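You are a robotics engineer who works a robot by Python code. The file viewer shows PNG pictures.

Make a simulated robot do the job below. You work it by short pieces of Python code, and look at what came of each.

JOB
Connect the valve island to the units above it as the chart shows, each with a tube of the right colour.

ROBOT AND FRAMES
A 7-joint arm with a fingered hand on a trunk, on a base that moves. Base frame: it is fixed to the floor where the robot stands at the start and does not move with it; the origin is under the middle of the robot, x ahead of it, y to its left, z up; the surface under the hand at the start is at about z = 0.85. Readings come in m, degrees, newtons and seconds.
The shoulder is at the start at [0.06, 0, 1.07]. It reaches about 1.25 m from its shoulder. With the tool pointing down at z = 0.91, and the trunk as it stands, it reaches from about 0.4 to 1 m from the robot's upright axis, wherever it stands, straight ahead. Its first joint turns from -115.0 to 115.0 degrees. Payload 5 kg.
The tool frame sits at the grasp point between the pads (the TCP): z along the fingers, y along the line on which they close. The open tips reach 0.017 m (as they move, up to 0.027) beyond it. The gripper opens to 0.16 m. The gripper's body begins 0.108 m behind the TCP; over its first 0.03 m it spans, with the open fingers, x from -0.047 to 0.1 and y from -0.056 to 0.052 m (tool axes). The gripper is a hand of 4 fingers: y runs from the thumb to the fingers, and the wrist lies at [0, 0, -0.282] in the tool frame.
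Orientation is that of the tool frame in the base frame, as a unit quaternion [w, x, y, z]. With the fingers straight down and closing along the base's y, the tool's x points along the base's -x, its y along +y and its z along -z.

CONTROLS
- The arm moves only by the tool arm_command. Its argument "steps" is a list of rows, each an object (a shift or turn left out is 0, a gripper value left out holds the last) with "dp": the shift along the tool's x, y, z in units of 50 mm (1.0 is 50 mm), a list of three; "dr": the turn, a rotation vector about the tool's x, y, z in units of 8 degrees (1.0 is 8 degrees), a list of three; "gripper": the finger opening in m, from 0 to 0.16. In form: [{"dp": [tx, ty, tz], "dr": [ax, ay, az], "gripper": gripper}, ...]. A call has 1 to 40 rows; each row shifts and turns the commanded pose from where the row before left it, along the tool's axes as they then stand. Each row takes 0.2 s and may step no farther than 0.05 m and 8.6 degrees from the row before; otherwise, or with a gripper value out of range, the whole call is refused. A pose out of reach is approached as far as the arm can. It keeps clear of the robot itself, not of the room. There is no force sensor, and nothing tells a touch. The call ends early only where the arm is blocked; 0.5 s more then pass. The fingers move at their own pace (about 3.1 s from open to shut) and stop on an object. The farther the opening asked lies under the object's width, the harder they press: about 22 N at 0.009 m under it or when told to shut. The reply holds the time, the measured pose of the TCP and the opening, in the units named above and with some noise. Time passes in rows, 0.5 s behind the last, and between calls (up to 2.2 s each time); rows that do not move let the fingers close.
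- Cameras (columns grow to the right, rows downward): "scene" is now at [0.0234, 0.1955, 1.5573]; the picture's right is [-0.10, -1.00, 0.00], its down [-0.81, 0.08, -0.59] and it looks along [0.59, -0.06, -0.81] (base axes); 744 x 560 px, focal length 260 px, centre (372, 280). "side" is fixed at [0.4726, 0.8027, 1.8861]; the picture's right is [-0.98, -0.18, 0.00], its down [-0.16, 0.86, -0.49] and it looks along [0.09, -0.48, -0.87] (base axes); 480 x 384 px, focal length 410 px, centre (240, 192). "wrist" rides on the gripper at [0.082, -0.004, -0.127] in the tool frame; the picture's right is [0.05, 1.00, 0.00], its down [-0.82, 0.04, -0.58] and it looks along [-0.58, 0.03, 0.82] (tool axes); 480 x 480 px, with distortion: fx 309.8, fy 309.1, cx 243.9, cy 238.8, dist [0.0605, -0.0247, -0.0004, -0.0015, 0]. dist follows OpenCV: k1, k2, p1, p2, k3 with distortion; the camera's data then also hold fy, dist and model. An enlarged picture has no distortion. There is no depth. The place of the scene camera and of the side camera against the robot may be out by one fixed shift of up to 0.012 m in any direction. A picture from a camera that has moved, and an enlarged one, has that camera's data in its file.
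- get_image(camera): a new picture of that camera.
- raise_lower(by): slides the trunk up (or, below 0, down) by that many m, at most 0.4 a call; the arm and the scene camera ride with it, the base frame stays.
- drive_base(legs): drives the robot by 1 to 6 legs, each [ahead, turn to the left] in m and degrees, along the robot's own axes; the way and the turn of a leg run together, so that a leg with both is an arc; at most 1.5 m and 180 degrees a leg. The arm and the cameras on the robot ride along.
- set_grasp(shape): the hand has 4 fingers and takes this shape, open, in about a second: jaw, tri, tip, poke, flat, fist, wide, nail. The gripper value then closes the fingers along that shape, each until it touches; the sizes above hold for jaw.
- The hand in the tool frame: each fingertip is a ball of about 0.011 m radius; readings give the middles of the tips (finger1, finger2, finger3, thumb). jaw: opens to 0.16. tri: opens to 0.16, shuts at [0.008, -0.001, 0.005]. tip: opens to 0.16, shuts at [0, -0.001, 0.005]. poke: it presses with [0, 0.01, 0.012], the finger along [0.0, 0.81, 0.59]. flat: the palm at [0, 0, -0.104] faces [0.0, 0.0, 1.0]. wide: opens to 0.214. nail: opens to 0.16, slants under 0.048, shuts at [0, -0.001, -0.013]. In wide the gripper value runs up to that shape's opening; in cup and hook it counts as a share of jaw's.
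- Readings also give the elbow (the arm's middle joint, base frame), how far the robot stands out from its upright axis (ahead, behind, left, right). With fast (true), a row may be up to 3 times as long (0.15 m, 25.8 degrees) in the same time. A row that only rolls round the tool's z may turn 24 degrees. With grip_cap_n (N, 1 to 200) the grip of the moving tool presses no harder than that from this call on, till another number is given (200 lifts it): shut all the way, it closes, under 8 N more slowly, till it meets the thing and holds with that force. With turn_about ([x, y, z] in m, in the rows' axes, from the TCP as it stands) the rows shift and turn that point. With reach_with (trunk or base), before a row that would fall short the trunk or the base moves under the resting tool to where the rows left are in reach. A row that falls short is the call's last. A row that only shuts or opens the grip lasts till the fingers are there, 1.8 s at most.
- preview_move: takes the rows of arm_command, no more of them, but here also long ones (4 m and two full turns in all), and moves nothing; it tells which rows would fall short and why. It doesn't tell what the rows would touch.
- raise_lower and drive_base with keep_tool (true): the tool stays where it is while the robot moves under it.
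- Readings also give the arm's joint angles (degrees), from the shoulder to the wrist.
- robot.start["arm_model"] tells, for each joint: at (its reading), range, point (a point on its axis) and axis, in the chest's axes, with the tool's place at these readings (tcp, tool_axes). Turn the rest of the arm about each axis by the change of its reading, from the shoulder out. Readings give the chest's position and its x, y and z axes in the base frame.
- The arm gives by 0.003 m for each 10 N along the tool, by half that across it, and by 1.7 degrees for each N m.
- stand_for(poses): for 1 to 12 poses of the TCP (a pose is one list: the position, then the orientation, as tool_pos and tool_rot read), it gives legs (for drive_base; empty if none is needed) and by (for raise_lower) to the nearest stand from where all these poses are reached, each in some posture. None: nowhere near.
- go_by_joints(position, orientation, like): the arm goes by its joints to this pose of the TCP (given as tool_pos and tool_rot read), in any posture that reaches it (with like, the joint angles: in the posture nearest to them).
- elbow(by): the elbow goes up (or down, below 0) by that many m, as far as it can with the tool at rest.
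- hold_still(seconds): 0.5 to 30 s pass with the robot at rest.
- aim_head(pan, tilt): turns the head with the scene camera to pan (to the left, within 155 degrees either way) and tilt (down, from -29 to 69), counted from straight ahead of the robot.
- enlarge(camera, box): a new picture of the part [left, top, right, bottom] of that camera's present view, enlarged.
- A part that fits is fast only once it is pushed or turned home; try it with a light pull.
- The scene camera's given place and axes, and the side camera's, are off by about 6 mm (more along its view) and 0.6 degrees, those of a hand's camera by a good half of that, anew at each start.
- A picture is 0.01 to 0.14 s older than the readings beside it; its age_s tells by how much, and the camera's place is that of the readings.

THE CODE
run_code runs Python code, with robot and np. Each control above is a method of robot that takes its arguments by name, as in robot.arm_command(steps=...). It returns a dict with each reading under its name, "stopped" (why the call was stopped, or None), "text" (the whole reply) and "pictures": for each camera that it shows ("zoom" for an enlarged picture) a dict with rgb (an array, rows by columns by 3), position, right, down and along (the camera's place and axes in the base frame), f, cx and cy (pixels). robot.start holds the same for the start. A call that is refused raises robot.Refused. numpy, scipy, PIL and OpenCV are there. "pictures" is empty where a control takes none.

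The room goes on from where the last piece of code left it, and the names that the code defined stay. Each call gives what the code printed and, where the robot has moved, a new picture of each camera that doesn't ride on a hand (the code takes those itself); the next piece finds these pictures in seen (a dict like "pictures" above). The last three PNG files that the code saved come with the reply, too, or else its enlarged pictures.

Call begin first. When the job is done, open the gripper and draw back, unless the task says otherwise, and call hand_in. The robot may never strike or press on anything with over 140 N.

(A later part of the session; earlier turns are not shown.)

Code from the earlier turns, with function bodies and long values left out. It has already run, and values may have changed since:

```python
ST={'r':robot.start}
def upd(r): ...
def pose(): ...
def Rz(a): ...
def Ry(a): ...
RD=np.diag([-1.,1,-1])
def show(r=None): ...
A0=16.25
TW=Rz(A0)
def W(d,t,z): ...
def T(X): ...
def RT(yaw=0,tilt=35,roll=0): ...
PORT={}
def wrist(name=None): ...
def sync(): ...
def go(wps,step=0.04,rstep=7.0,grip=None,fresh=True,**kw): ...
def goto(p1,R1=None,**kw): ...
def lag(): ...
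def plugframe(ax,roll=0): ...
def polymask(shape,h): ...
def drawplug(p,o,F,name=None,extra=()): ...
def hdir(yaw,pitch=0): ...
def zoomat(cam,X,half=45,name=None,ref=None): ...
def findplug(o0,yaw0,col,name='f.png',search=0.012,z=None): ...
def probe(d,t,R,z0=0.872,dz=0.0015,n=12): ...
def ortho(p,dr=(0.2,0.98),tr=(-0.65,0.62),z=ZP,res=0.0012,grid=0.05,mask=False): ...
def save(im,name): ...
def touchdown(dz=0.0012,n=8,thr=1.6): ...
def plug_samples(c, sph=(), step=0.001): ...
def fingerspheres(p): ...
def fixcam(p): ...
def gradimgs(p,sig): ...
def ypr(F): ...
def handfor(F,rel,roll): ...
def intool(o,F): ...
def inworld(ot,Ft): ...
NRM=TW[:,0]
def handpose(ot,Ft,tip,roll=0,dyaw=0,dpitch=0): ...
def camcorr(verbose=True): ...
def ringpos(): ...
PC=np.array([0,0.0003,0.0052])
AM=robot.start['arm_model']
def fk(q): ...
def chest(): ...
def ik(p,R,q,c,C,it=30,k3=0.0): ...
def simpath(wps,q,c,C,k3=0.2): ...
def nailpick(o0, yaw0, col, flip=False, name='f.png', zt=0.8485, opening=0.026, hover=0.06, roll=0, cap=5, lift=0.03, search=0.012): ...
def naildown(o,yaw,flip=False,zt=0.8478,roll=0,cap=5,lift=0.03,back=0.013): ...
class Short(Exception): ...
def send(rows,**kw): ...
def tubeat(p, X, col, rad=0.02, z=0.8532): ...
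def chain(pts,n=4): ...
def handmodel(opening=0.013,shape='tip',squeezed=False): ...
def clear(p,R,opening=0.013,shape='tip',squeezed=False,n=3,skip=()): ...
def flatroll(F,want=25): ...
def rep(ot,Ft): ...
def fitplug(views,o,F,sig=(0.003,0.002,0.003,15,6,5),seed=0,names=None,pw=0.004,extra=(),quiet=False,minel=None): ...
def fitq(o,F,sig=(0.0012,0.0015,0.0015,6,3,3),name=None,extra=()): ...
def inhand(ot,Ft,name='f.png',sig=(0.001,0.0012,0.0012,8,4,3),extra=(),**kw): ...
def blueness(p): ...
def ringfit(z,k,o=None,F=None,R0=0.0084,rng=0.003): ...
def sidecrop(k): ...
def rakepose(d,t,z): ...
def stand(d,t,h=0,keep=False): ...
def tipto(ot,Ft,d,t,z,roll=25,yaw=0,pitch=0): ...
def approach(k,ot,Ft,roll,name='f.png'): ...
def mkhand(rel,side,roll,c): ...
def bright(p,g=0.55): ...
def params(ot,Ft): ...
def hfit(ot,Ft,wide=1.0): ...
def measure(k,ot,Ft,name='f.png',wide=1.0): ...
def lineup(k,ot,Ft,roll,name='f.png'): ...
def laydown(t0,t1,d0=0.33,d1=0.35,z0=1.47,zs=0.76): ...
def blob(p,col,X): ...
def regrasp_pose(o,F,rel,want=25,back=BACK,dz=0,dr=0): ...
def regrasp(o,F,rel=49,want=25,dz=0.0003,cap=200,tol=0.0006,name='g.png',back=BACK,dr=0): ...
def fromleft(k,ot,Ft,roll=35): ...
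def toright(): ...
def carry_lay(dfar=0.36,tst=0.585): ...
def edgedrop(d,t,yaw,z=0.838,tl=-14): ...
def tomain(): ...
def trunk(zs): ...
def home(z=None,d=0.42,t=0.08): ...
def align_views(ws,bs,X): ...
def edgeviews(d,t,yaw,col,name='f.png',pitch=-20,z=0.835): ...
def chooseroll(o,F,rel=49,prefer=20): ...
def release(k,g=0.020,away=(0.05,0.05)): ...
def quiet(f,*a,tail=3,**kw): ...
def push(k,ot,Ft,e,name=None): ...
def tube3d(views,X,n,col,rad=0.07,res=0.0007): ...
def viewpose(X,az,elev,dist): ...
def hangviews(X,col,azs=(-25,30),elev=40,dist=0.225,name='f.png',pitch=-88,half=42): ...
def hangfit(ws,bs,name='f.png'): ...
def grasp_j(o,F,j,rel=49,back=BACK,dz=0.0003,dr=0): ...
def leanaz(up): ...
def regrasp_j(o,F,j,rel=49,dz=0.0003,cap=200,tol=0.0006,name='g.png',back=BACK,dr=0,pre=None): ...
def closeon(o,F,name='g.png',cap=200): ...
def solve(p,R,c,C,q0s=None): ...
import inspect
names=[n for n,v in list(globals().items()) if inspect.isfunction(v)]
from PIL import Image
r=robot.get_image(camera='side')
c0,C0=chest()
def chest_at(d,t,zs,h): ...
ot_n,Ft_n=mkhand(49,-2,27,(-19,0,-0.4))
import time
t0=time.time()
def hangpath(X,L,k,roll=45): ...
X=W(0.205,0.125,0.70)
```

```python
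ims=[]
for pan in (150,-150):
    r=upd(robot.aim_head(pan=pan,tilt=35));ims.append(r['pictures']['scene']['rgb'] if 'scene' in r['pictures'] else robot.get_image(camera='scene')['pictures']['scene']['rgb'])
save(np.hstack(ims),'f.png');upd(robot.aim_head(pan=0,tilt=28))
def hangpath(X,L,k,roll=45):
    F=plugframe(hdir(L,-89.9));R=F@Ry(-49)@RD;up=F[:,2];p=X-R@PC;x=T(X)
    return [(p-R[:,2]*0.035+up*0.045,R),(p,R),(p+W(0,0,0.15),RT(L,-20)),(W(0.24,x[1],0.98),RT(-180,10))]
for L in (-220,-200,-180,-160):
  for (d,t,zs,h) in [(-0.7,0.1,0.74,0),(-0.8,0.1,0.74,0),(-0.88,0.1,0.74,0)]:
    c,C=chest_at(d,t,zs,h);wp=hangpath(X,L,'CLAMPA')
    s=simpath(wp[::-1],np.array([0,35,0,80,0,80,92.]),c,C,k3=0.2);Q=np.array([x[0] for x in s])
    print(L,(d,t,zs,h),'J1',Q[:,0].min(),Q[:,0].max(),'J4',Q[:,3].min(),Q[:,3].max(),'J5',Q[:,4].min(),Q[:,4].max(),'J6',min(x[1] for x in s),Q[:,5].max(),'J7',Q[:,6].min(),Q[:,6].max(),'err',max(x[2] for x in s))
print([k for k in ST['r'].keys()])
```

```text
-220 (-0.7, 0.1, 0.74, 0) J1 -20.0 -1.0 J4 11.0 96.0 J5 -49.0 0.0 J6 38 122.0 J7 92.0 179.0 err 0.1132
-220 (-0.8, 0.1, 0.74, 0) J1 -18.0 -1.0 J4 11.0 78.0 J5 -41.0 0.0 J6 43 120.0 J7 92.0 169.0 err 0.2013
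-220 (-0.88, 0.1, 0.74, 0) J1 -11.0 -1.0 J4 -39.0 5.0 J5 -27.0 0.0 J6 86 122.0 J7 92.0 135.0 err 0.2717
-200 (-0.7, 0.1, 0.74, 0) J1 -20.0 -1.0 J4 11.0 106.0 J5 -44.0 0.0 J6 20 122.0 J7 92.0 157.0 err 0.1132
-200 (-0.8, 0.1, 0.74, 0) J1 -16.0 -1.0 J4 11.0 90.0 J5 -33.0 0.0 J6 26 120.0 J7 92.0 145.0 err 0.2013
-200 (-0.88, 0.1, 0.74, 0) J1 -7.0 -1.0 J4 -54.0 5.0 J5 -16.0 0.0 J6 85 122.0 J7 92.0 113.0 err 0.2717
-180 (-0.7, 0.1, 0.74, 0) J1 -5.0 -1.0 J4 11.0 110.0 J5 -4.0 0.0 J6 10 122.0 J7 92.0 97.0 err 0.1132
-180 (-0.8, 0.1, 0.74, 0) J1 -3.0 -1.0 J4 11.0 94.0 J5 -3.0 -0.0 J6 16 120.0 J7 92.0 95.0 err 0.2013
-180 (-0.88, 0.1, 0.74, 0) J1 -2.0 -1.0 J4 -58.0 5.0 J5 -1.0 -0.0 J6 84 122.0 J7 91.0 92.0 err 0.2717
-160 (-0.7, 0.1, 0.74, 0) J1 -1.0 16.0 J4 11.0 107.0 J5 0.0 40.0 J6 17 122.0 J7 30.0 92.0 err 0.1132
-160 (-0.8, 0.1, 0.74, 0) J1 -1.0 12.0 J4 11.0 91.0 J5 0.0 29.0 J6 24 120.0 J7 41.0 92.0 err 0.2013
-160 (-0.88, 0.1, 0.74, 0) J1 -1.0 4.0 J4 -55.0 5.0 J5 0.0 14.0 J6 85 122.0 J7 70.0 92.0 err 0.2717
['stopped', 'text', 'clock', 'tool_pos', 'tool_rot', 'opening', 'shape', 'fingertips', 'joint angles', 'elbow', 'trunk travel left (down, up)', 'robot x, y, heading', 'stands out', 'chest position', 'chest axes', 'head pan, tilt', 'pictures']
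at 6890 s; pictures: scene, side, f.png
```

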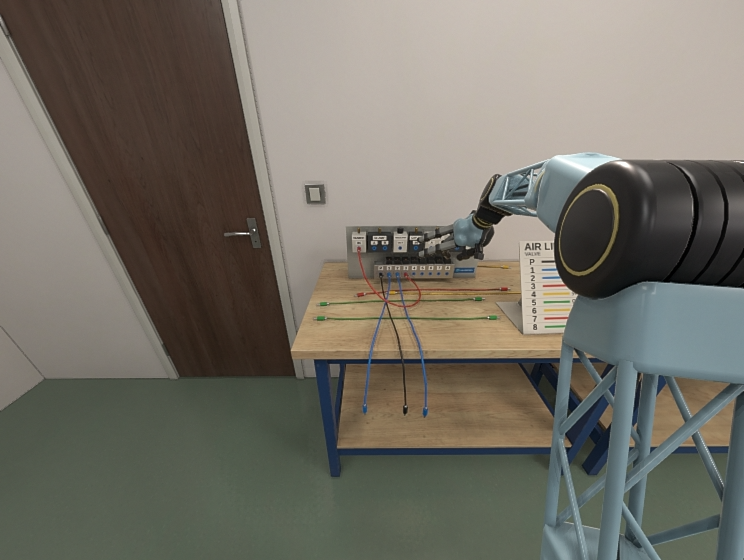

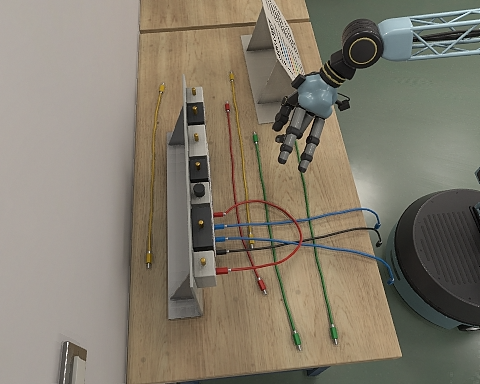

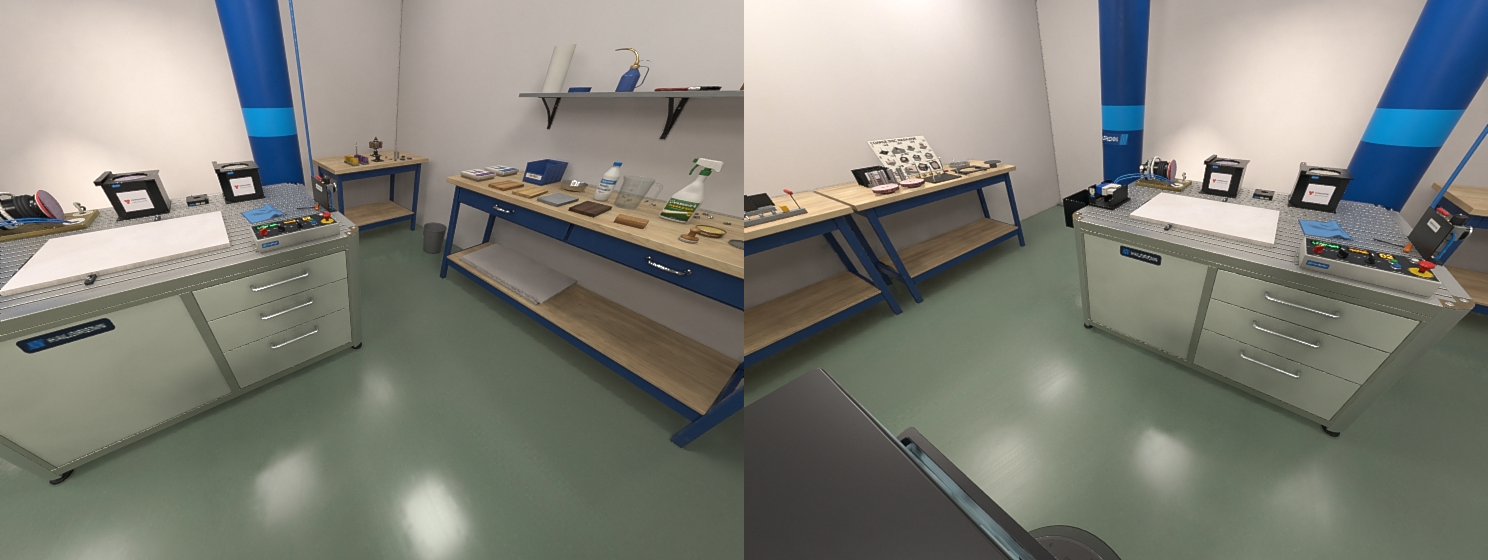

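```python
print(ST['r']['stands out'],ST['r']['trunk travel left (down, up)'])
home(1.26,d=0.36);trunk(0.74)
stand(-0.72,0.1,0)
ws,bs=hangviews(W(0.205,0.125,0.69),'blue');print(bs)
o,F=hangfit(ws,bs)
for j in range(6):
    p,R,up=grasp_j(o,F,j);print(j,round(leanaz(up)),clear(p,R,0.026,n=1))
```

```text
[0.911, 0.31, 0.35, 0.35] [-0.235, 0.755]
clock 6892.6; tool_pos [0.3226, 0.1779, 1.2597]; tool_rot [0.088, -0.141, 0.986, 0.012]; opening 0.0199; joint angles [0.0, 17.1, -0.8, 53.5, 0.3, 99.2, -90.2]; elbow [-0.1298, 0.0472, 1.3421]; chest position [-0.3666, -0.0245, 0.8785]; 
trunk 0.7408
[[0.0, -3.89], [-0.36, 0.0], [0.0, 3.41]]
stand [-0.7207  0.1006  0.7418] -0.1 None tool [-0.0013  0.0956  1.1207]
clock 6904.8; tool_pos [0.1149, 0.1368, 0.7328]; tool_rot [0.121, -0.389, 0.912, 0.048]; opening 0.059; joint angles [13.5, 33.1, 16.6, 80.0, -2.1, 54.8, -119.7]; elbow [-0.3551, -0.0614, 1.1387]; chest position [-0.7185, -0.1048, 0.7418]; 
[array([202.7732, 194.0259]), array([280.4811, 187.6034])]
blob [0.1946 0.1244 0.6898] [0.0006 0.0006]
hang fit [0.1949 0.1243 0.6797] axis [ 0.0086  0.0032 -1.    ] 0.49
0 134 [(87.0, 'thumb', 'table')]
1 74 [(6.4, 'palm', 'table')]
2 14 [(-57.3, 'wrist', 'table')]
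3 314 [(-35.4, 'palm', 'table')]
4 254 [(-12.0, 'idleR', 'under')]
5 194 [(69.6, 'idleR', 'under')]
at 6905 s; pictures: scene, side, f.png
```

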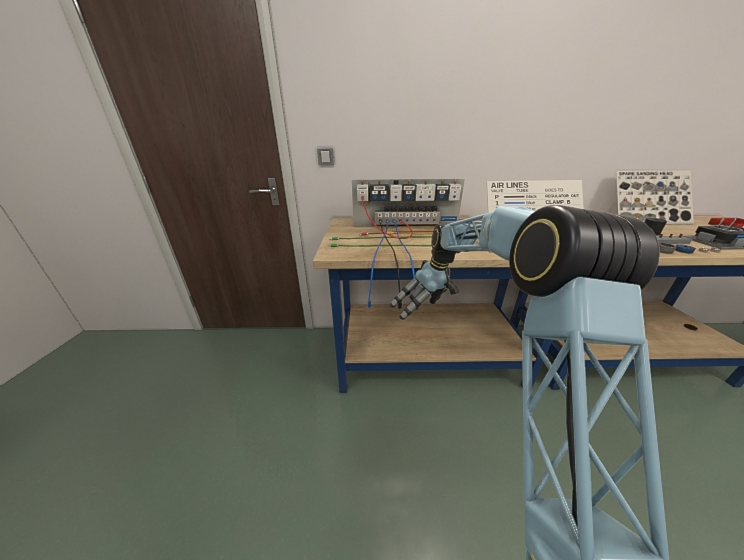

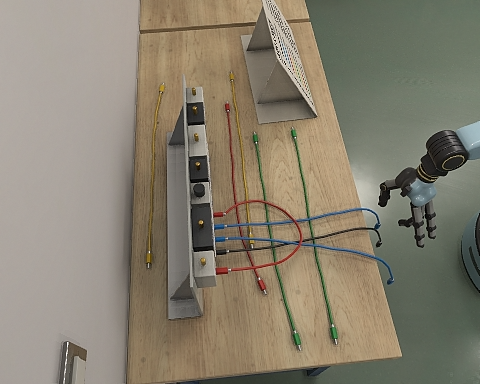

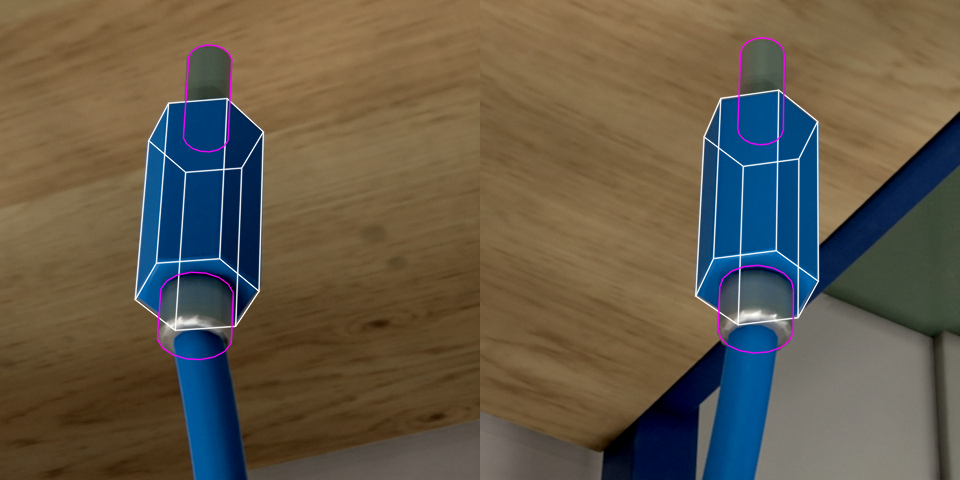

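```python
def hangpre(t,L):
    L=L-360 if L>0 else L
    return [(W(0.02,t,0.80),RT(0,0)),(W(0.0,t,0.82),RT(L/3,0)),(W(0.0,t,0.82),RT(2*L/3,-5)),(W(0.03,t,0.80),RT(L,-25))]
p,R,up=grasp_j(o,F,5)
pre=hangpre(0.11,194)
for s in simpath(pre+[(p-R[:,2]*0.035+up*0.045,R),(p,R)],ST['r']['joint angles'],*chest(),k3=0.1): print(s)
o,F=regrasp_j(o,F,5,pre=pre)
```

```text
(array([  1.,  22.,   3.,  86.,  -1.,  71., -88.]), 60, np.float64(0.0))
(array([ -4.,  19.,  -4.,  88.,   1.,  73., -35.]), 72, np.float64(0.0))
(array([-3., 19., -5., 90.,  7., 71., 16.]), 71, np.float64(0.0))
(array([ -3.,  12.,  -5., 105.,  12.,  40.,  66.]), 40, np.float64(0.0))
(array([ 12.,  21.,  10., 108.,  37.,  14.,  39.]), 14, np.float64(0.0))
(array([ 5., 29.,  4., 99., 36., 15., 42.]), 15, np.float64(0.0))
[(69.6, 'idleR', 'under'), (81.4, 'idleR', 'table'), (103.5, 'finger', 'under')]
clock 6914.4; tool_pos [0.1473, 0.1713, 0.7025]; tool_rot [-0.091, 0.901, 0.248, 0.343]; opening 0.0269; joint angles [-1.1, 28.6, -4.0, 98.8, 46.3, 17.2, 33.3]; elbow [-0.3951, -0.0066, 1.1581]; chest position [-0.7195, -0.1046, 0.7424]; 
  centre err axial 0.1 side -0.5 up -1.7 [48.2 -0.4 29.3] lag [-1.7 -0.4 -0.1] fit 0.66
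  centre err axial 0.0 side -0.7 up -0.7 [48.1 -0.3 29.3] lag [-1.6 -1.2  0. ] fit 0.64
  centre err axial 0.4 side -0.1 up 0.5 [48.  -0.4 29.2] lag [ 0.8 -0.7  0.8] fit 0.66
at 6915 s; pictures: scene, side, g.png
```

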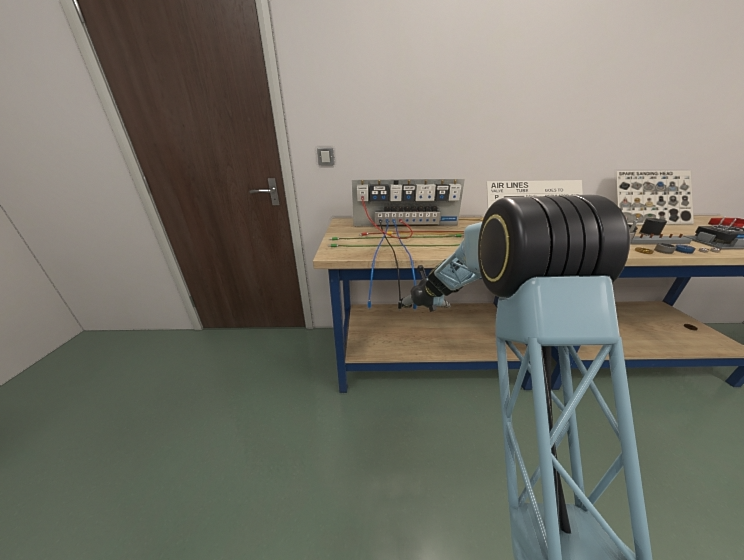

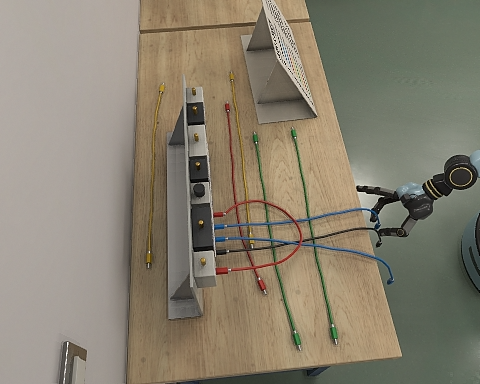

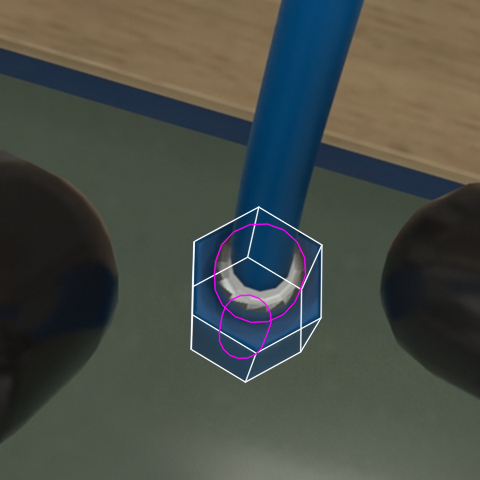

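```python
ot,Ft=closeon(o,F)
p,R=ST['cmd']
go([(p+W(-0.005,0,0.08),R),(W(0.17,0.115,0.88),RT(-170,-12))],step=0.02,rstep=4);show()
r=upd(robot.drive_base(legs=[[0.45,0]],keep_tool=True));print(r['stopped']);sync();show();print(T(pose()[0]),T(chest()[0]))
wrist('w.png')
```

```text
closed 0.0085
in hand t=6917 op 0.0085: rel 47.0 side -3.2 roll 25 pinch at [-19.5   0.9  -0.7] tip [-23.1  -2.4  29. ]
fit 0.62
clock 6919.9; tool_pos [0.1308, 0.1563, 0.8793]; tool_rot [-0.025, 0.969, 0.226, 0.1]; opening 0.0084; joint angles [-14.6, 35.1, -27.2, 59.8, 19.3, 77.1, 70.7]; elbow [-0.3776, 0.0604, 1.1296]; chest position [-0.7194, -0.1046, 0.7428]; 
None
clock 6924.1; tool_pos [0.129, 0.1573, 0.8797]; tool_rot [-0.025, 0.968, 0.228, 0.099]; opening 0.0084; joint angles [-24.7, 11.6, -28.8, 93.6, 9.4, 64.9, 73.6]; elbow [-0.3677, 0.0384, 1.2236]; chest position [-0.5446, -0.0532, 0.7415]; 
[0.1679 0.1149 0.8797] [-0.5377  0.1013  0.7415]
at 6924 s; pictures: scene, side, g.png, w.png
```

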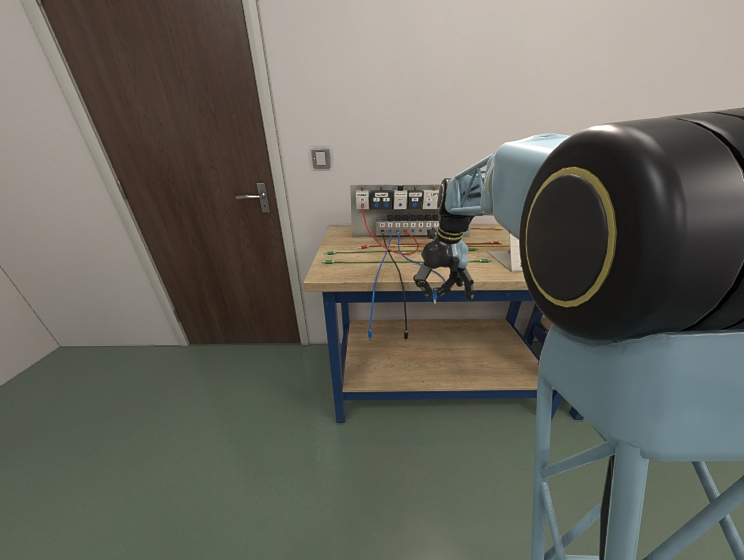

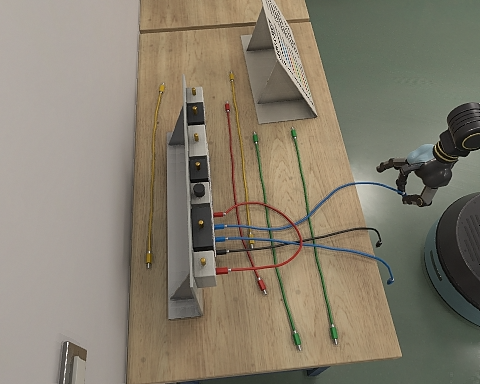

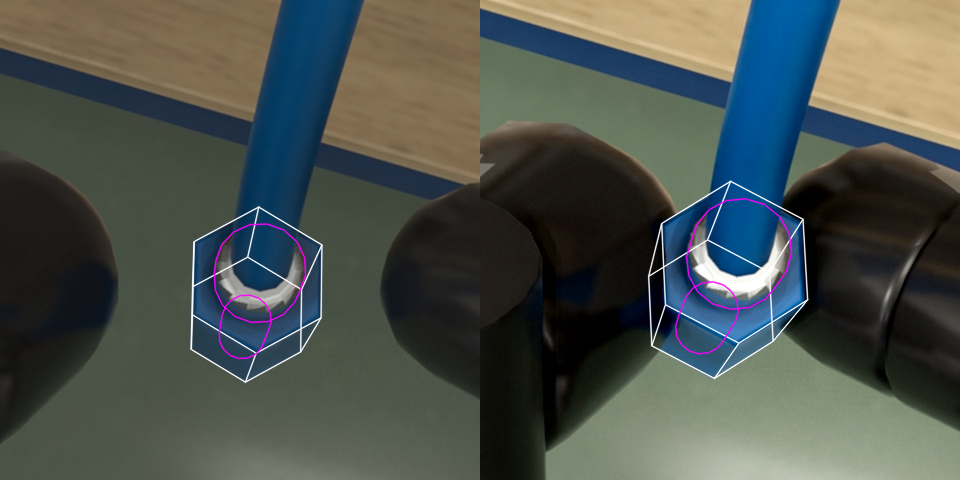

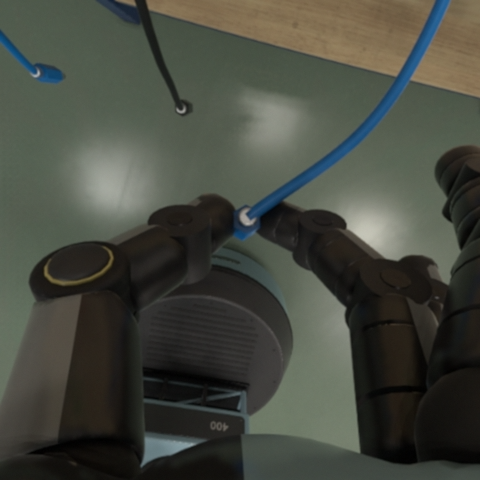

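```python
print(r['text'][:600])
r=upd(robot.elbow(by=0.06));sync();show()
go([(W(0.22,0.10,1.02),RT(-170,5))],step=0.02,rstep=4);show()
r=upd(robot.elbow(by=0.06));sync();show()
c=T(chest()[0]);r=upd(robot.drive_base(legs=[[float(-0.27-c[0]),0]],keep_tool=True));print(r['text'][:200]);sync();show();print(T(pose()[0]),T(chest()[0]))
```

```text
clock: 6924.1
tool_pos: [0.129, 0.1573, 0.8797]
tool_rot: [-0.025, 0.968, 0.228, 0.099]
opening: 0.0084
shape: tip
fingertips: [[0.0299, 0.0935, 0.0049], [0.0005, 0.0137, 0.0063], [-0.03, 0.0946, 0.004], [0.0003, -0.0168, 0.003]]
joint angles: [-24.7, 11.6, -28.8, 93.6, 9.4, 64.9, 73.6]
elbow: [-0.3677, 0.0384, 1.2236]
trunk travel left (down, up): [-0.097, 0.893]
robot x, y, heading: [-0.5461, -0.0511, 16.0]
stands out: [0.781, 0.31, 0.35, 0.35]
chest position: [-0.5446, -0.0532, 0.7415]
chest axes: [[0.96, 0.2801, -0.0002], [-0.2801, 0.96, -0.0001], [0.0002, 0.0002, 1.0]]
head pan, tilt: [-0
clock 6924.5; tool_pos [0.1289, 0.1572, 0.8798]; tool_rot [-0.025, 0.968, 0.228, 0.099]; opening 0.0084; joint angles [-24.7, 11.6, -28.8, 93.6, 9.4, 64.9, 73.6]; elbow [-0.3677, 0.0384, 1.2236]; chest position [-0.5447, -0.0533, 0.7415]; 
clock 6927.0; tool_pos [0.1835, 0.1571, 1.0191]; tool_rot [0.009, 0.973, 0.226, -0.043]; opening 0.0084; joint angles [-13.6, 31.2, -28.2, 47.6, 13.2, 108.6, 72.3]; elbow [-0.2251, 0.0919, 1.1491]; chest position [-0.5448, -0.0533, 0.7415]; 
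clock 6928.3; tool_pos [0.1845, 0.1579, 1.0199]; tool_rot [0.01, 0.973, 0.226, -0.043]; opening 0.0084; joint angles [-6.6, 30.0, -13.2, 47.3, 5.7, 108.1, 76.6]; elbow [-0.2202, 0.0649, 1.1506]; chest position [-0.5447, -0.0533, 0.7414]; 
clock: 6934.0
tool_pos: [0.1827, 0.1581, 1.0197]
tool_rot: [0.009, 0.973, 0.226, -0.042]
opening: 0.0084
shape: tip
fingertips: [[0.0299, 0.0935, 0.0049], [0.0005, 0.0137, 0.0063], [-0.03, 0.0946, 0.0
clock 6934.0; tool_pos [0.1827, 0.1581, 1.0197]; tool_rot [0.009, 0.973, 0.226, -0.042]; opening 0.0084; joint angles [-12.9, -5.4, -11.3, 93.5, -1.6, 96.7, 81.7]; elbow [-0.2332, 0.0247, 1.2412]; chest position [-0.2894, 0.0205, 0.7415]; 
[0.2196 0.1007 1.0197] [-0.2721  0.1007  0.7415]
at 6934 s; pictures: scene, side
```

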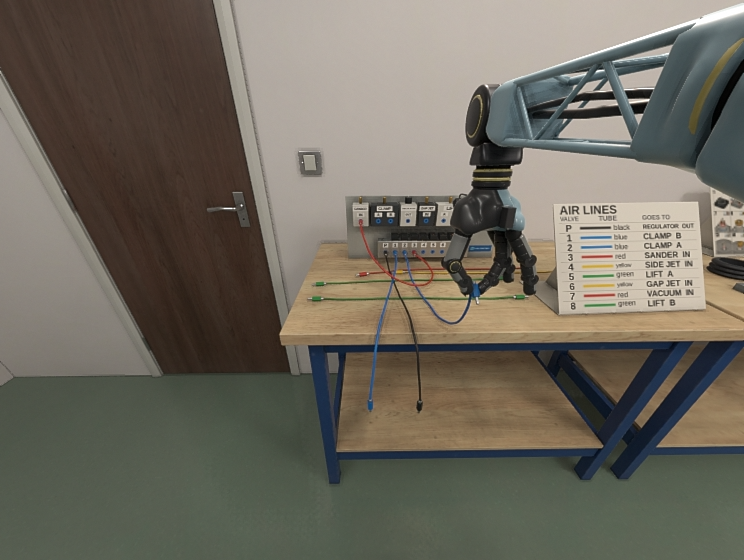

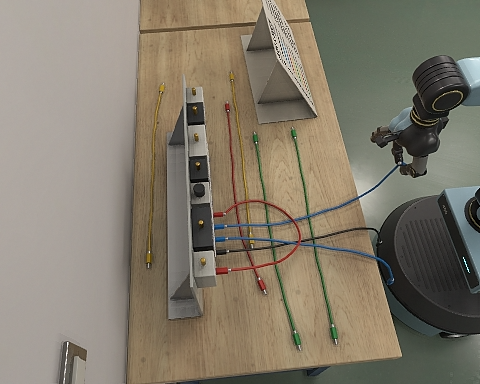

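```python
ot,Ft,_,_,_=hfit(ot,Ft,1.5);rep(ot,Ft)
k='CLAMPA'
for roll in (40,45,50,55):
    p,R=handpose(ot,Ft,PORT[k]+NRM*0.015,roll,0,-1.5);print(roll,clear(p,R,squeezed=True,n=2),clear(p,R,0.02,n=1))
tk=T(PORT[k])[1]
wps=[tipto(ot,Ft,0.30,0.02,1.03,0,-130,-25),tipto(ot,Ft,0.42,-0.03,1.06,0,-85,-10),tipto(ot,Ft,0.54,0.02,1.08,10,-40,-5),tipto(ot,Ft,0.60,0.14,1.09,30,-5,0),tipto(ot,Ft,0.62,tk-0.02,1.05,45,0,0)]
for s,w_ in zip(simpath(wps,ST['r']['joint angles'],*chest(),k3=0.1),wps): print(s,clear(*w_,squeezed=True,n=1))
go(wps[:2],step=0.025,rstep=5);show();wrist('w.png');a=robot.get_image(camera='side')['pictures']['side']['rgb']
go(wps[2:],step=0.025,rstep=5);show();b=wrist()
save(np.hstack([np.array(Image.open('w.png')),b['rgb'],np.pad(a,((0,96),(0,0),(0,0)))]),'w.png')
```

```text
in hand t=6934 op 0.0084: rel 47.7 side -3.2 roll 26 pinch at [-19.4   0.9  -0.7] tip [-22.8  -2.4  29.3]
40 [(-1.3, 'idleF', 'units'), (6.2, 'thumb', 'units')] [(6.1, 'thumb', 'units')]
45 [(3.4, 'idleF', 'units'), (6.2, 'thumb', 'units')] [(6.1, 'thumb', 'units')]
50 [(6.3, 'thumb', 'units'), (7.0, 'idleF', 'pins')] [(6.1, 'thumb', 'units')]
55 [(6.3, 'thumb', 'units'), (6.9, 'idleF', 'pins')] [(6.2, 'thumb', 'units')]
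(array([ -6.,  11.,  -3.,  73., -19., 108.,  36.]), 100, np.float64(0.0)) [(149.0, 'idleF', 'chart')]
(array([ -6.,  13.,   1.,  74., -38.,  92.,  -3.]), 92, np.float64(0.0)) [(182.0, 'idleF', 'units')]
(array([ -1.,   5.,   2.,  83., -26.,  54., -37.]), 54, np.float64(0.0)) [(115.0, 'idleF', 'units')]
(array([  9.,   6.,   4.,  87.,  34.,  39., -96.]), 39, np.float64(0.0)) [(127.2, 'finger', 'units')]
(array([   6.,   10.,    8.,   92.,   58.,   34., -108.]), 34, np.float64(0.0)) [(105.6, 'idleF', 'units')]
clock 6938.5; tool_pos [0.3987, 0.1223, 1.0681]; tool_rot [0.272, 0.516, 0.794, -0.171]; opening 0.0084; joint angles [-11.6, 12.7, -6.0, 73.7, -36.2, 91.3, -3.5]; elbow [-0.0933, 0.1037, 1.2158]; chest position [-0.2894, 0.0205, 0.7415]; 
clock 6943.5; tool_pos [0.4892, 0.4022, 1.0526]; tool_rot [0.327, 0.009, 0.852, 0.409]; opening 0.0084; joint angles [7.2, 9.8, 9.1, 91.5, 56.7, 34.3, -107.3]; elbow [-0.1095, 0.0631, 1.2287]; chest position [-0.2896, 0.0204, 0.7415];
at 6944 s; pictures: scene, side, w.png
```

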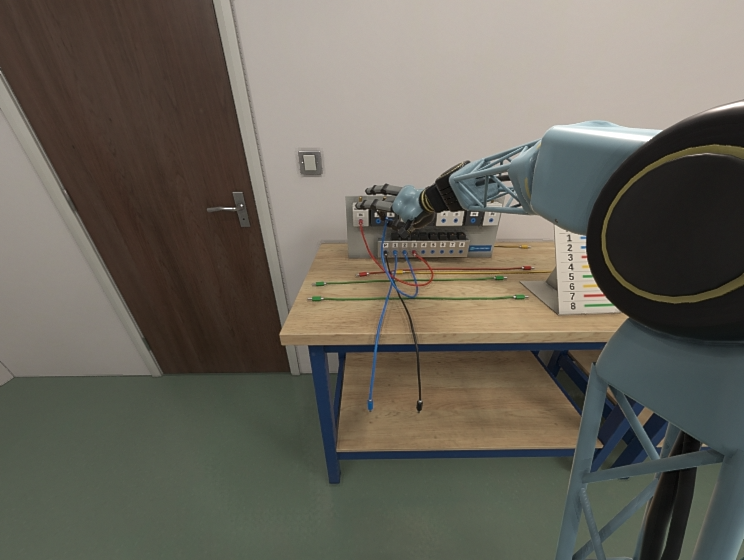

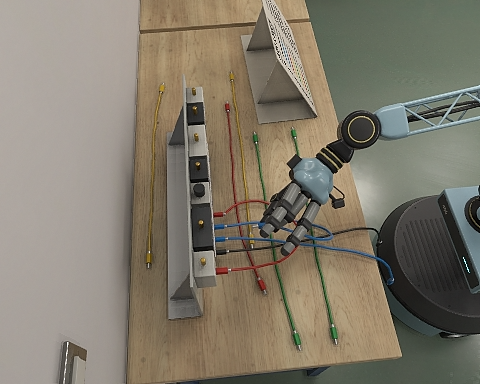

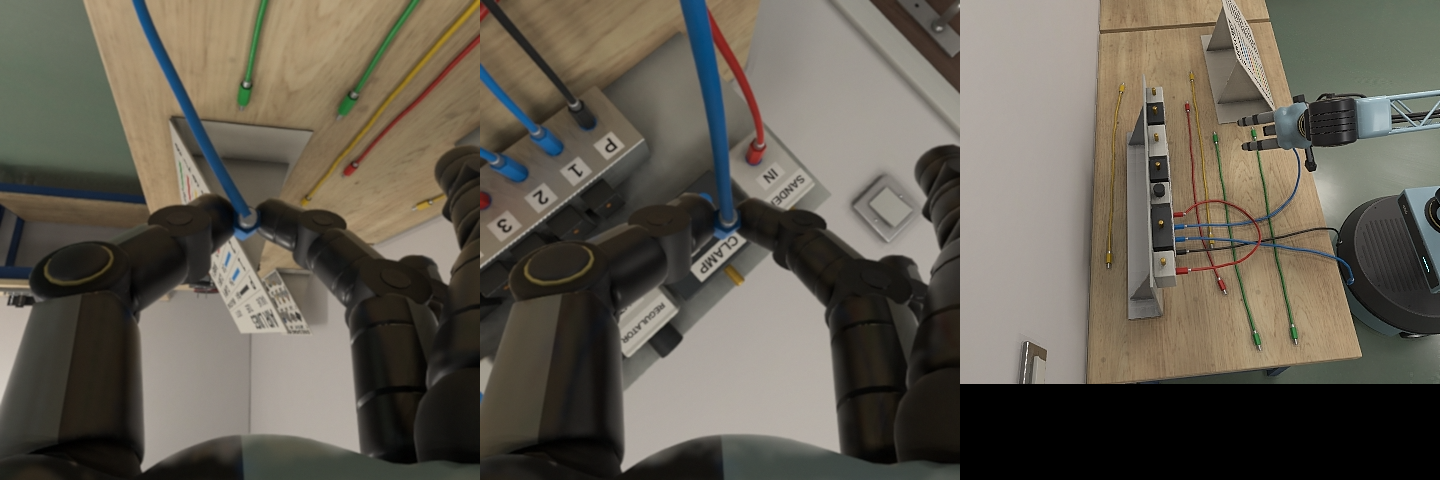

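```python
goto(*tipto(ot,Ft,0.675,tk-0.003,1.02,50),step=0.02)
ot,Ft,e=lineup(k,ot,Ft,50);show()
```

```text
clear [(7.3, 'thumb', 'units'), (7.8, 'idleF', 'units')] [(7.3, 'thumb', 'units')]
 tip [-8.8 -0.7  0.7] yp [-0.1 -1.1] ring [ 0.2 -0.2] 27 0.61 lag [ 1.2 -0.5  0.2] fit 0.67 rel 47.5 side -3.2 up -0.5
 tip [-4.8 -0.6  0.8] yp [-0.1 -1.1] ring [ 2.2 -0.3] 25 0.56 lag [-0.2  1.1  0.9] fit 0.66 rel 47.5 side -3.2 up -0.5
 tip [-4.7 -0.4  0.6] yp [-0.3 -1. ] ring [ 2.2 -0.3] 27 0.56 lag [-0.   0.8  1.3] fit 0.67 rel 47.5 side -3.3 up -0.5
 tip [-3.8  0.5 -1.2] yp [-0.  -1.2] ring [ 1.8 -1.4] 35 0.55 lag [ 0.9  0.8 -1. ] fit 0.65 rel 47.6 side -3.3 up -0.5
 tip [-4.6 -0.6 -0.1] yp [-0.1 -1.1] ring [ 1.4 -0.7] 30 0.59 lag [ 0.1 -0.3 -0.2] fit 0.66 rel 47.6 side -3.2 up -0.5
 tip [-4.6 -0.5 -0. ] yp [ 0. -1.] ring [ 1.5 -0.7] 30 0.59 lag [ 0.1 -0.7 -0.2] fit 0.66 rel 47.6 side -3.3 up -0.5
clock 6951.2; tool_pos [0.5625, 0.4452, 1.0174]; tool_rot [0.309, 0.032, 0.84, 0.445]; opening 0.0084; joint angles [6.4, 20.4, 10.5, 82.7, 60.5, 32.8, -107.5]; elbow [-0.0217, 0.0828, 1.1952]; chest position [-0.2894, 0.0205, 0.7415];
at 6951 s; pictures: scene, side, f.png
```

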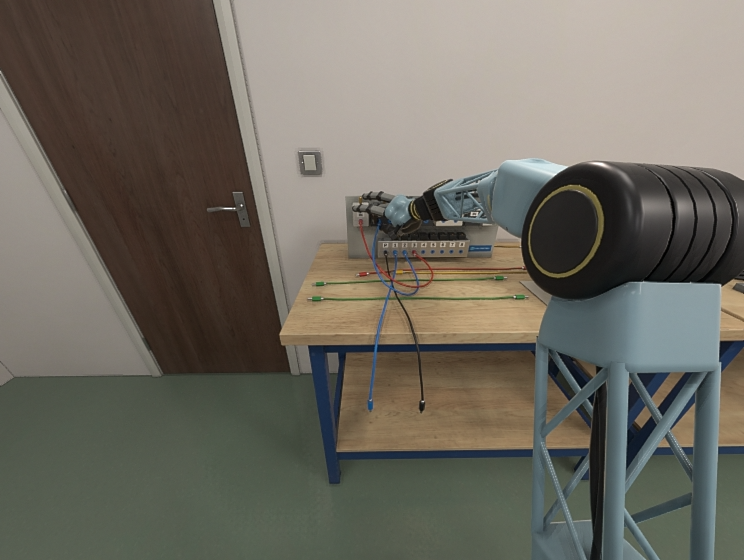

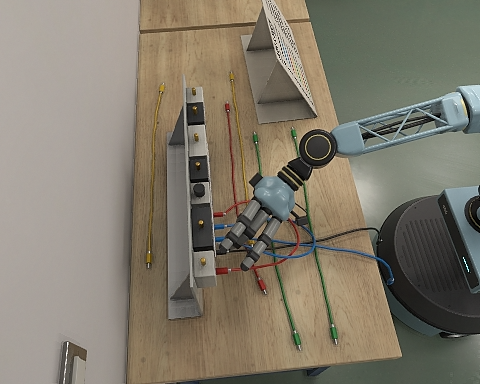

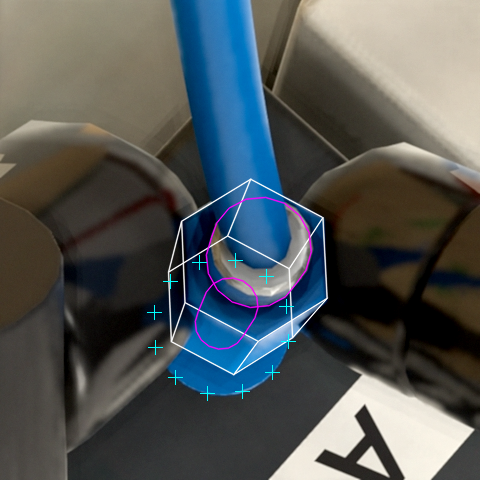

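```python
ot,Ft,ok=push(k,ot,Ft,e,'f.png')
if ok:
    release(k);z=zoomat('side',PORT[k]-NRM*0.02,32,'s.png');wrist('w.png')
```

```text
tip [4.5 0.3 0.1] yp [-1.3 -0.1] ring [ 0.6 -0.8] 29 0.55 lag [ 0.6 -0.2 -0.7] fit 0.65 rel 45.9 side -3.2 up -0.5
 tip [5.1 0.2 0.3] yp [-1.2 -0.6] ring [0.9 0.2] 27 0.55 lag [-1.7  0.3  0.7] fit 0.66 rel 46.4 side -3.5 up -0.5
 tip [9.2 0.2 0.2] yp [-0.4 -1.1] ring [ 1.1 -1.3] 25 0.52 lag [-0.6  0.5 -0.4] fit 0.67 rel 47.3 side -3.5 up -0.5
 tip [10.2  0.5  0.2] yp [ 0.3 -1.9] ring [ 1.4 -0.4] 23 0.52 lag [-1.5  1.   1.1] fit 0.61 rel 48.2 side -3.5 up -0.8
 tip [10.4  0.2  0.2] yp [-0.2 -1.1] ring [ 1.4 -0.4] 24 0.55 lag [-3.4  0.5  1.4] fit 0.66 rel 47.4 side -3.2 up -0.5
 tip [11.2  0.4  0.1] yp [ 0.1 -1.5] ring [-0.1 -1.1] 22 0.52 lag [-4.4 -0.5  0.9] fit 0.59 rel 47.8 side -3.4 up -0.8
 tip [14.2  0.4  0.1] yp [ 0.2 -1.2] ring [ 0.6 -2.1] 23 0.5 lag [-3.4 -0.   0.1] fit 0.61 rel 47.7 side -3.1 up -0.8
 tip [15.6  0.3  0.1] yp [-0.  -0.5] ring [0.8 0.1] 22 0.51 lag [-3.9  0.2  2.3] fit 0.59 rel 47.1 side -2.7 up -0.9
 tip [15.9  0.4  0.1] yp [ 0.1 -0.5] ring [0.9 0. ] 22 0.5 lag [-5.6  0.3  2.4] fit 0.59 rel 47.0 side -2.6 up -0.9
seated
pull lag 2.5 came back -0.7
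at 6964 s; pictures: scene, side, f.png, s.png, w.png
```

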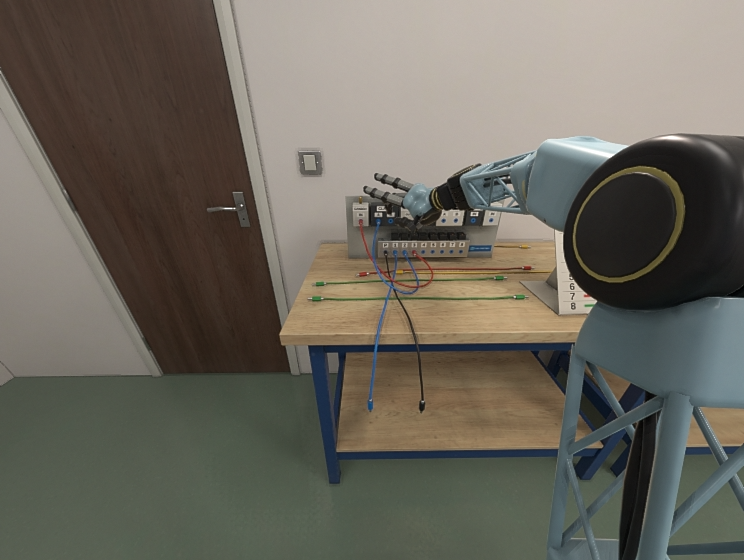

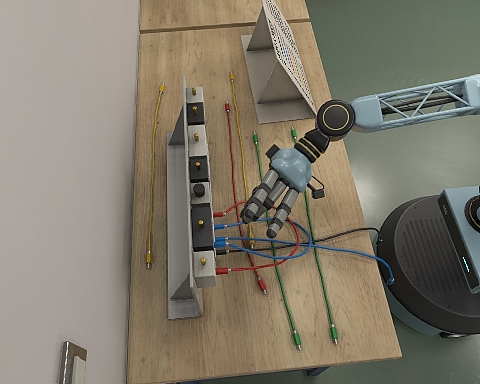

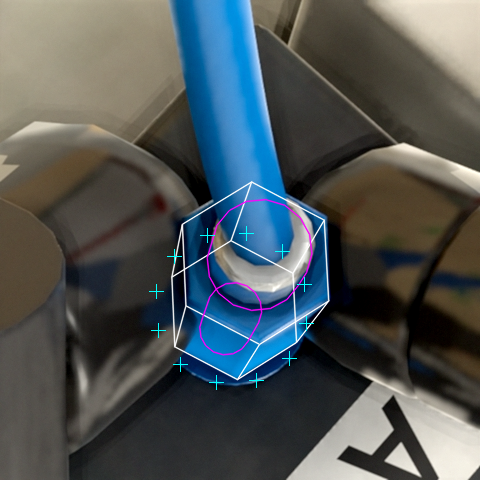

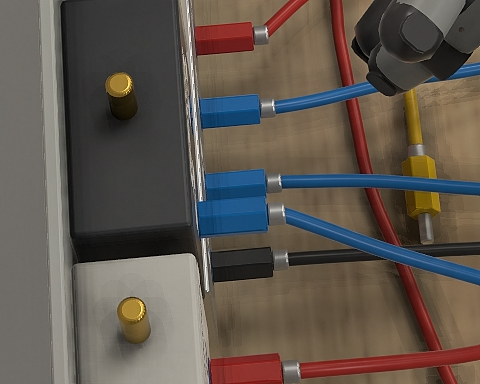

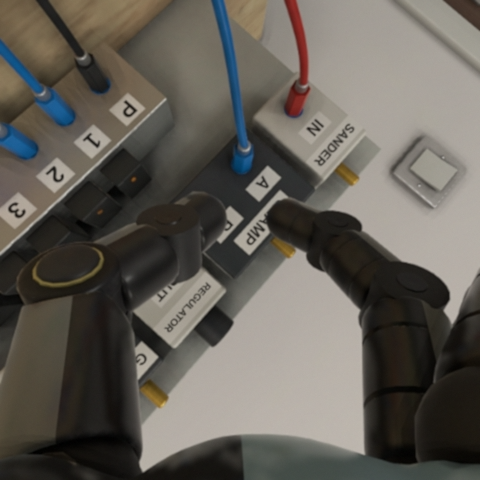

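```python
def drive_to(d,keep=False):
    c=T(chest()[0]);r=upd(robot.drive_base(legs=[[float(d-c[0]),0]],keep_tool=keep));sync();c=T(chest()[0]);print('base',c.round(3),r['stopped']);return abs(c[0]-d)<0.03
def tofar():
    go([(W(0.42,0.12,1.12),RT(0,25,10))]);upd(robot.elbow(by=0.05));sync()
    drive_to(-0.72)
def choosej(o,F,prefer=180):
    best=[]
    for j in range(6):
        for dr in (0,-4,4,-8,8,-12,12):
            p,R,up=grasp_j(o,F,j,dr=dr);L=leanaz(up)
            if 150<L<205: best.append((abs(dr)*1.0+max(0,abs(L-prefer)-14)*2,j,dr,round(L)))
    best.sort();print('lean choice',best[0][1:]);return best[0][1:]
tofar()
ws,bs=hangviews(W(0.2,0.306,0.69),'blue');print(bs)
o,F=hangfit(ws,bs);j,dr,L=choosej(o,F)
```

```text
base [-0.721  0.101  0.742] None
clock 6975.7; tool_pos [0.0607, 0.3092, 0.7346]; tool_rot [0.118, -0.388, 0.913, 0.05]; opening 0.0592; joint angles [3.9, 35.3, 23.6, 77.7, -11.4, 55.4, -100.6]; elbow [-0.3508, -0.0018, 1.1286]; chest position [-0.72, -0.1041, 0.7418]; 
[array([252.7869, 276.0745]), array([222.0497, 271.362 ])]
blob [0.2043 0.306  0.6925] [0.0002 0.0002]
hang fit [0.2047 0.3059 0.6822] axis [ 0.0164  0.003  -0.9999] 0.46
lean choice (5, 0, 191)
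at 6976 s; pictures: scene, side, f.png
```

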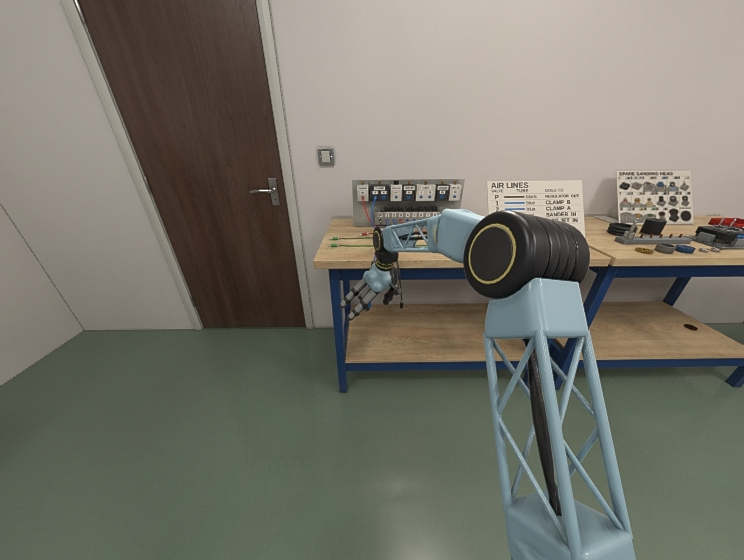

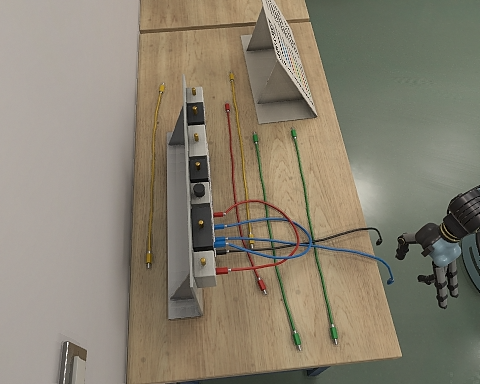

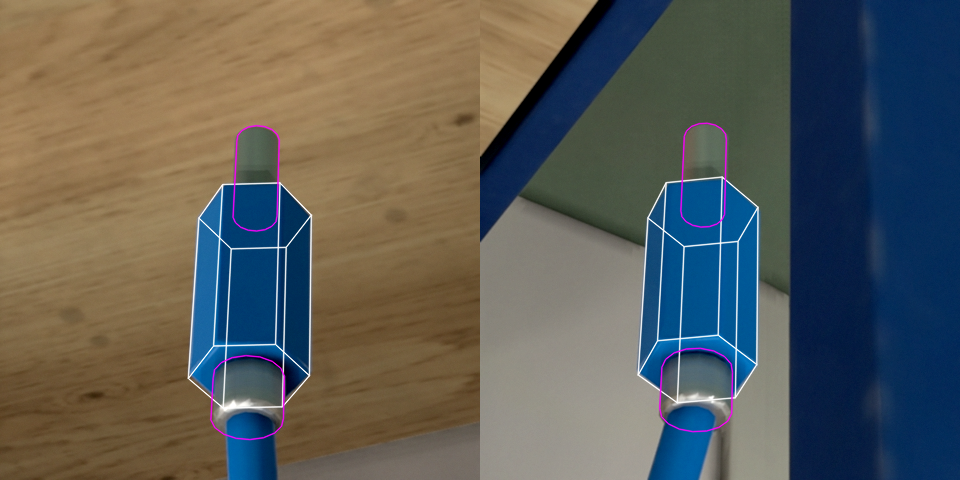

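```python
dr=[x for x in (-8,8) if leanaz(grasp_j(o,F,5,dr=x)[2])<190][0];print(dr)
o,F=regrasp_j(o,F,5,pre=hangpre(0.27,183),dr=dr)
ot,Ft=closeon(o,F)
def hanglift(t,L=-175):
    p,R=ST['cmd'];t0=T(p)[1]
    go([(p+W(-0.025,0,0.04),R),(W(0.16,t0,0.82),RT(L,-25))],step=0.02,rstep=4)
    upd(robot.elbow(by=0.06));sync()
    drive_to(-0.58,True)
    go([(W(0.19,(t0+t)/2,0.93),RT(-172,-5)),(W(0.23,t,1.02),RT(-170,5))],step=0.02,rstep=4)
    for i in range(3):
        upd(robot.elbow(by=0.06));sync()
        if drive_to(-0.27,True): break
    show()
hanglift(0.18);wrist('w.png')
```

```text
8
[(84.6, 'idleR', 'under'), (89.9, 'idleR', 'table'), (96.0, 'cam', 'table')]
clock 6987.0; tool_pos [0.1057, 0.3499, 0.7054]; tool_rot [-0.061, 0.921, 0.154, 0.353]; opening 0.0271; joint angles [-22.1, 31.8, -8.2, 93.6, -18.9, 14.5, 120.4]; elbow [-0.4242, 0.0922, 1.1442]; chest position [-0.7201, -0.1041, 0.742]; 
  centre err axial 0.3 side 0.8 up -1.1 [47.8  0.3 24. ] lag [-1.2  0.4  0.3] fit 0.64
  centre err axial -0.9 side -0.1 up -0.9 [47.8  0.4 24.1] lag [-1. -0. -1.] fit 0.65
  centre err axial 0.7 side 0.1 up 0.0 [47.8  0.4 24.1] lag [-2.4  0.2 -0.3] fit 0.65
closed 0.008
in hand t=6992 op 0.0080: rel 46.7 side -2.7 roll 24 pinch at [-19.8   0.    0. ] tip [-23.   -1.3  29.7]
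fit 0.61
base [-0.581  0.102  0.741] None
clock 7003.4; tool_pos [0.1656, 0.24, 1.015]; tool_rot [0.01, 0.973, 0.226, -0.036]; opening 0.0076; joint angles [-5.9, 40.7, 2.4, 28.6, -2.1, 115.0, 87.0]; elbow [-0.196, 0.087, 1.0945]; chest position [-0.5866, -0.065, 0.7412]; 
Traceback (most recent call last):
  File "code124", line 14, in <module>
    hanglift(0.18);wrist('w.png')
    ~~~~~~~~^^^^^^
  File "code124", line 9, in hanglift
    go([(W(0.19,(t0+t)/2,0.93),RT(-172,-5)),(W(0.23,t,1.02),RT(-170,5))],step=0.02,rstep=4)
    ~~^^^^^^^^^^^^^^^^^^^^^^^^^^^^^^^^^^^^^^^^^^^^^^^^^^^^^^^^^^^^^^^^^^^^^^^^^^^^^^^^^^^^^
  File "code21", line 8, in go
    r=send(rows,**kw);p,R=wps[-1]
  File "code44", line 7, in send
    sync();show();raise Short(str(r['stopped'])+' | '+' '.join(l for l in r['text'].split('\n') if 'reach' in l or 'block' in l))
                  ^^^^^^^^^^^^^^^^^^^^^^^^^^^^^^^^^^^^^^^^^^^^^^^^^^^^^^^^^^^^^^^^^^^^^^^^^^^^^^^^^^^^^^^^^^^^^^^^^^^^^^^^^^^^^^^
Short: None | out of reach, approached as far as the arm can: row 13 (row 13: joint 6 at its end (1 is at the shoulder); short by 0.006 m and 1.0 degrees)
at 7004 s; pictures: scene, side, g.png
```

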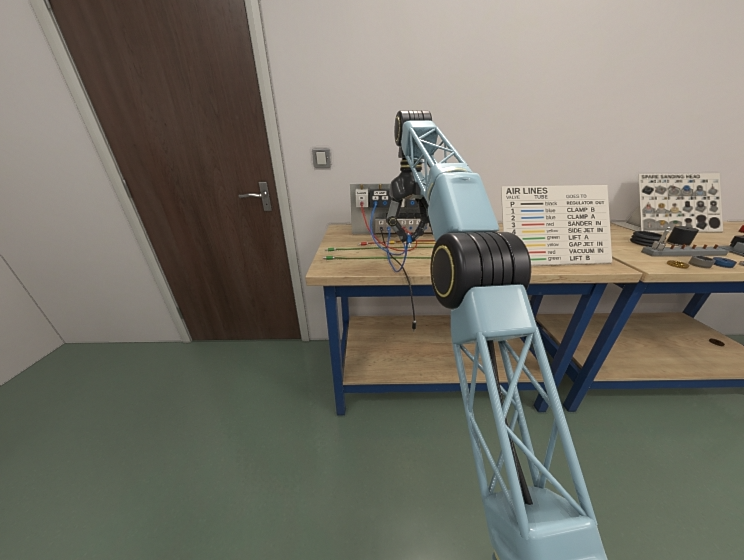

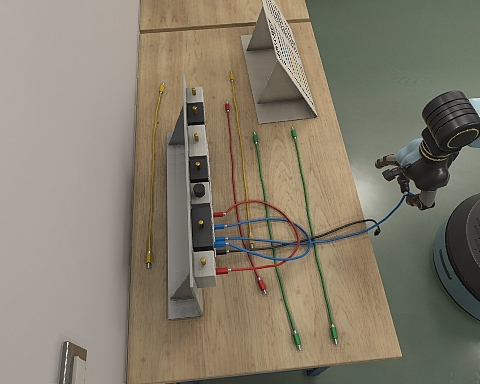

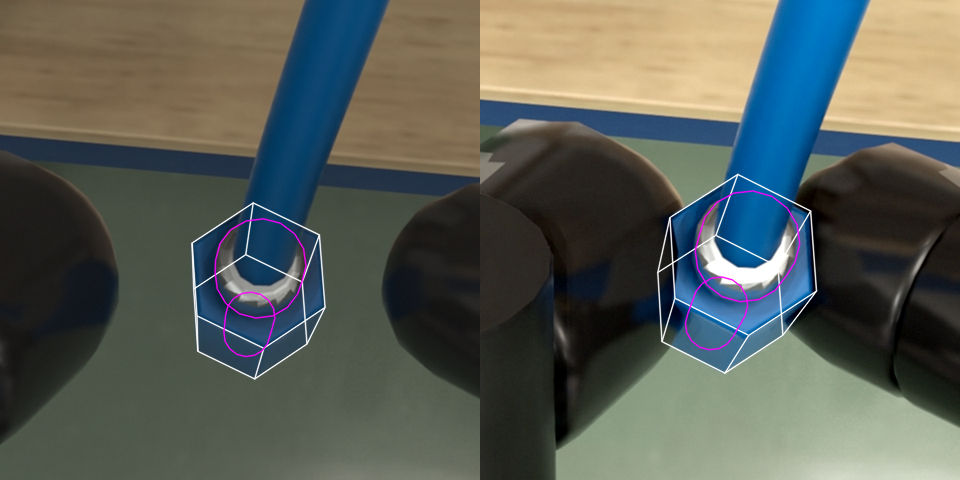

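```python
for i in range(3):
    upd(robot.elbow(by=0.06));sync()
    if drive_to(-0.27,True): break
show();ot,Ft,_,_,_=hfit(ot,Ft,1.5);rep(ot,Ft)
z=zoomat('side',W(0.46,0.22,0.88),90,'s.png');z=zoomat('scene',W(0.46,0.22,0.88),70,'w.png')
```

```text
base [-0.269  0.1    0.743] None
clock 7011.0; tool_pos [0.1656, 0.242, 1.0147]; tool_rot [0.01, 0.973, 0.227, -0.036]; opening 0.0076; joint angles [-9.9, -4.2, 1.1, 93.1, -0.1, 95.5, 91.0]; elbow [-0.2244, 0.0386, 1.2408]; chest position [-0.2861, 0.0211, 0.7428]; 
in hand t=7011 op 0.0076: rel 47.0 side -2.9 roll 25 pinch at [-19.9   0.1   0.2] tip [-22.8  -1.4  29.9]
at 7011 s; pictures: scene, side, s.png, w.png
```

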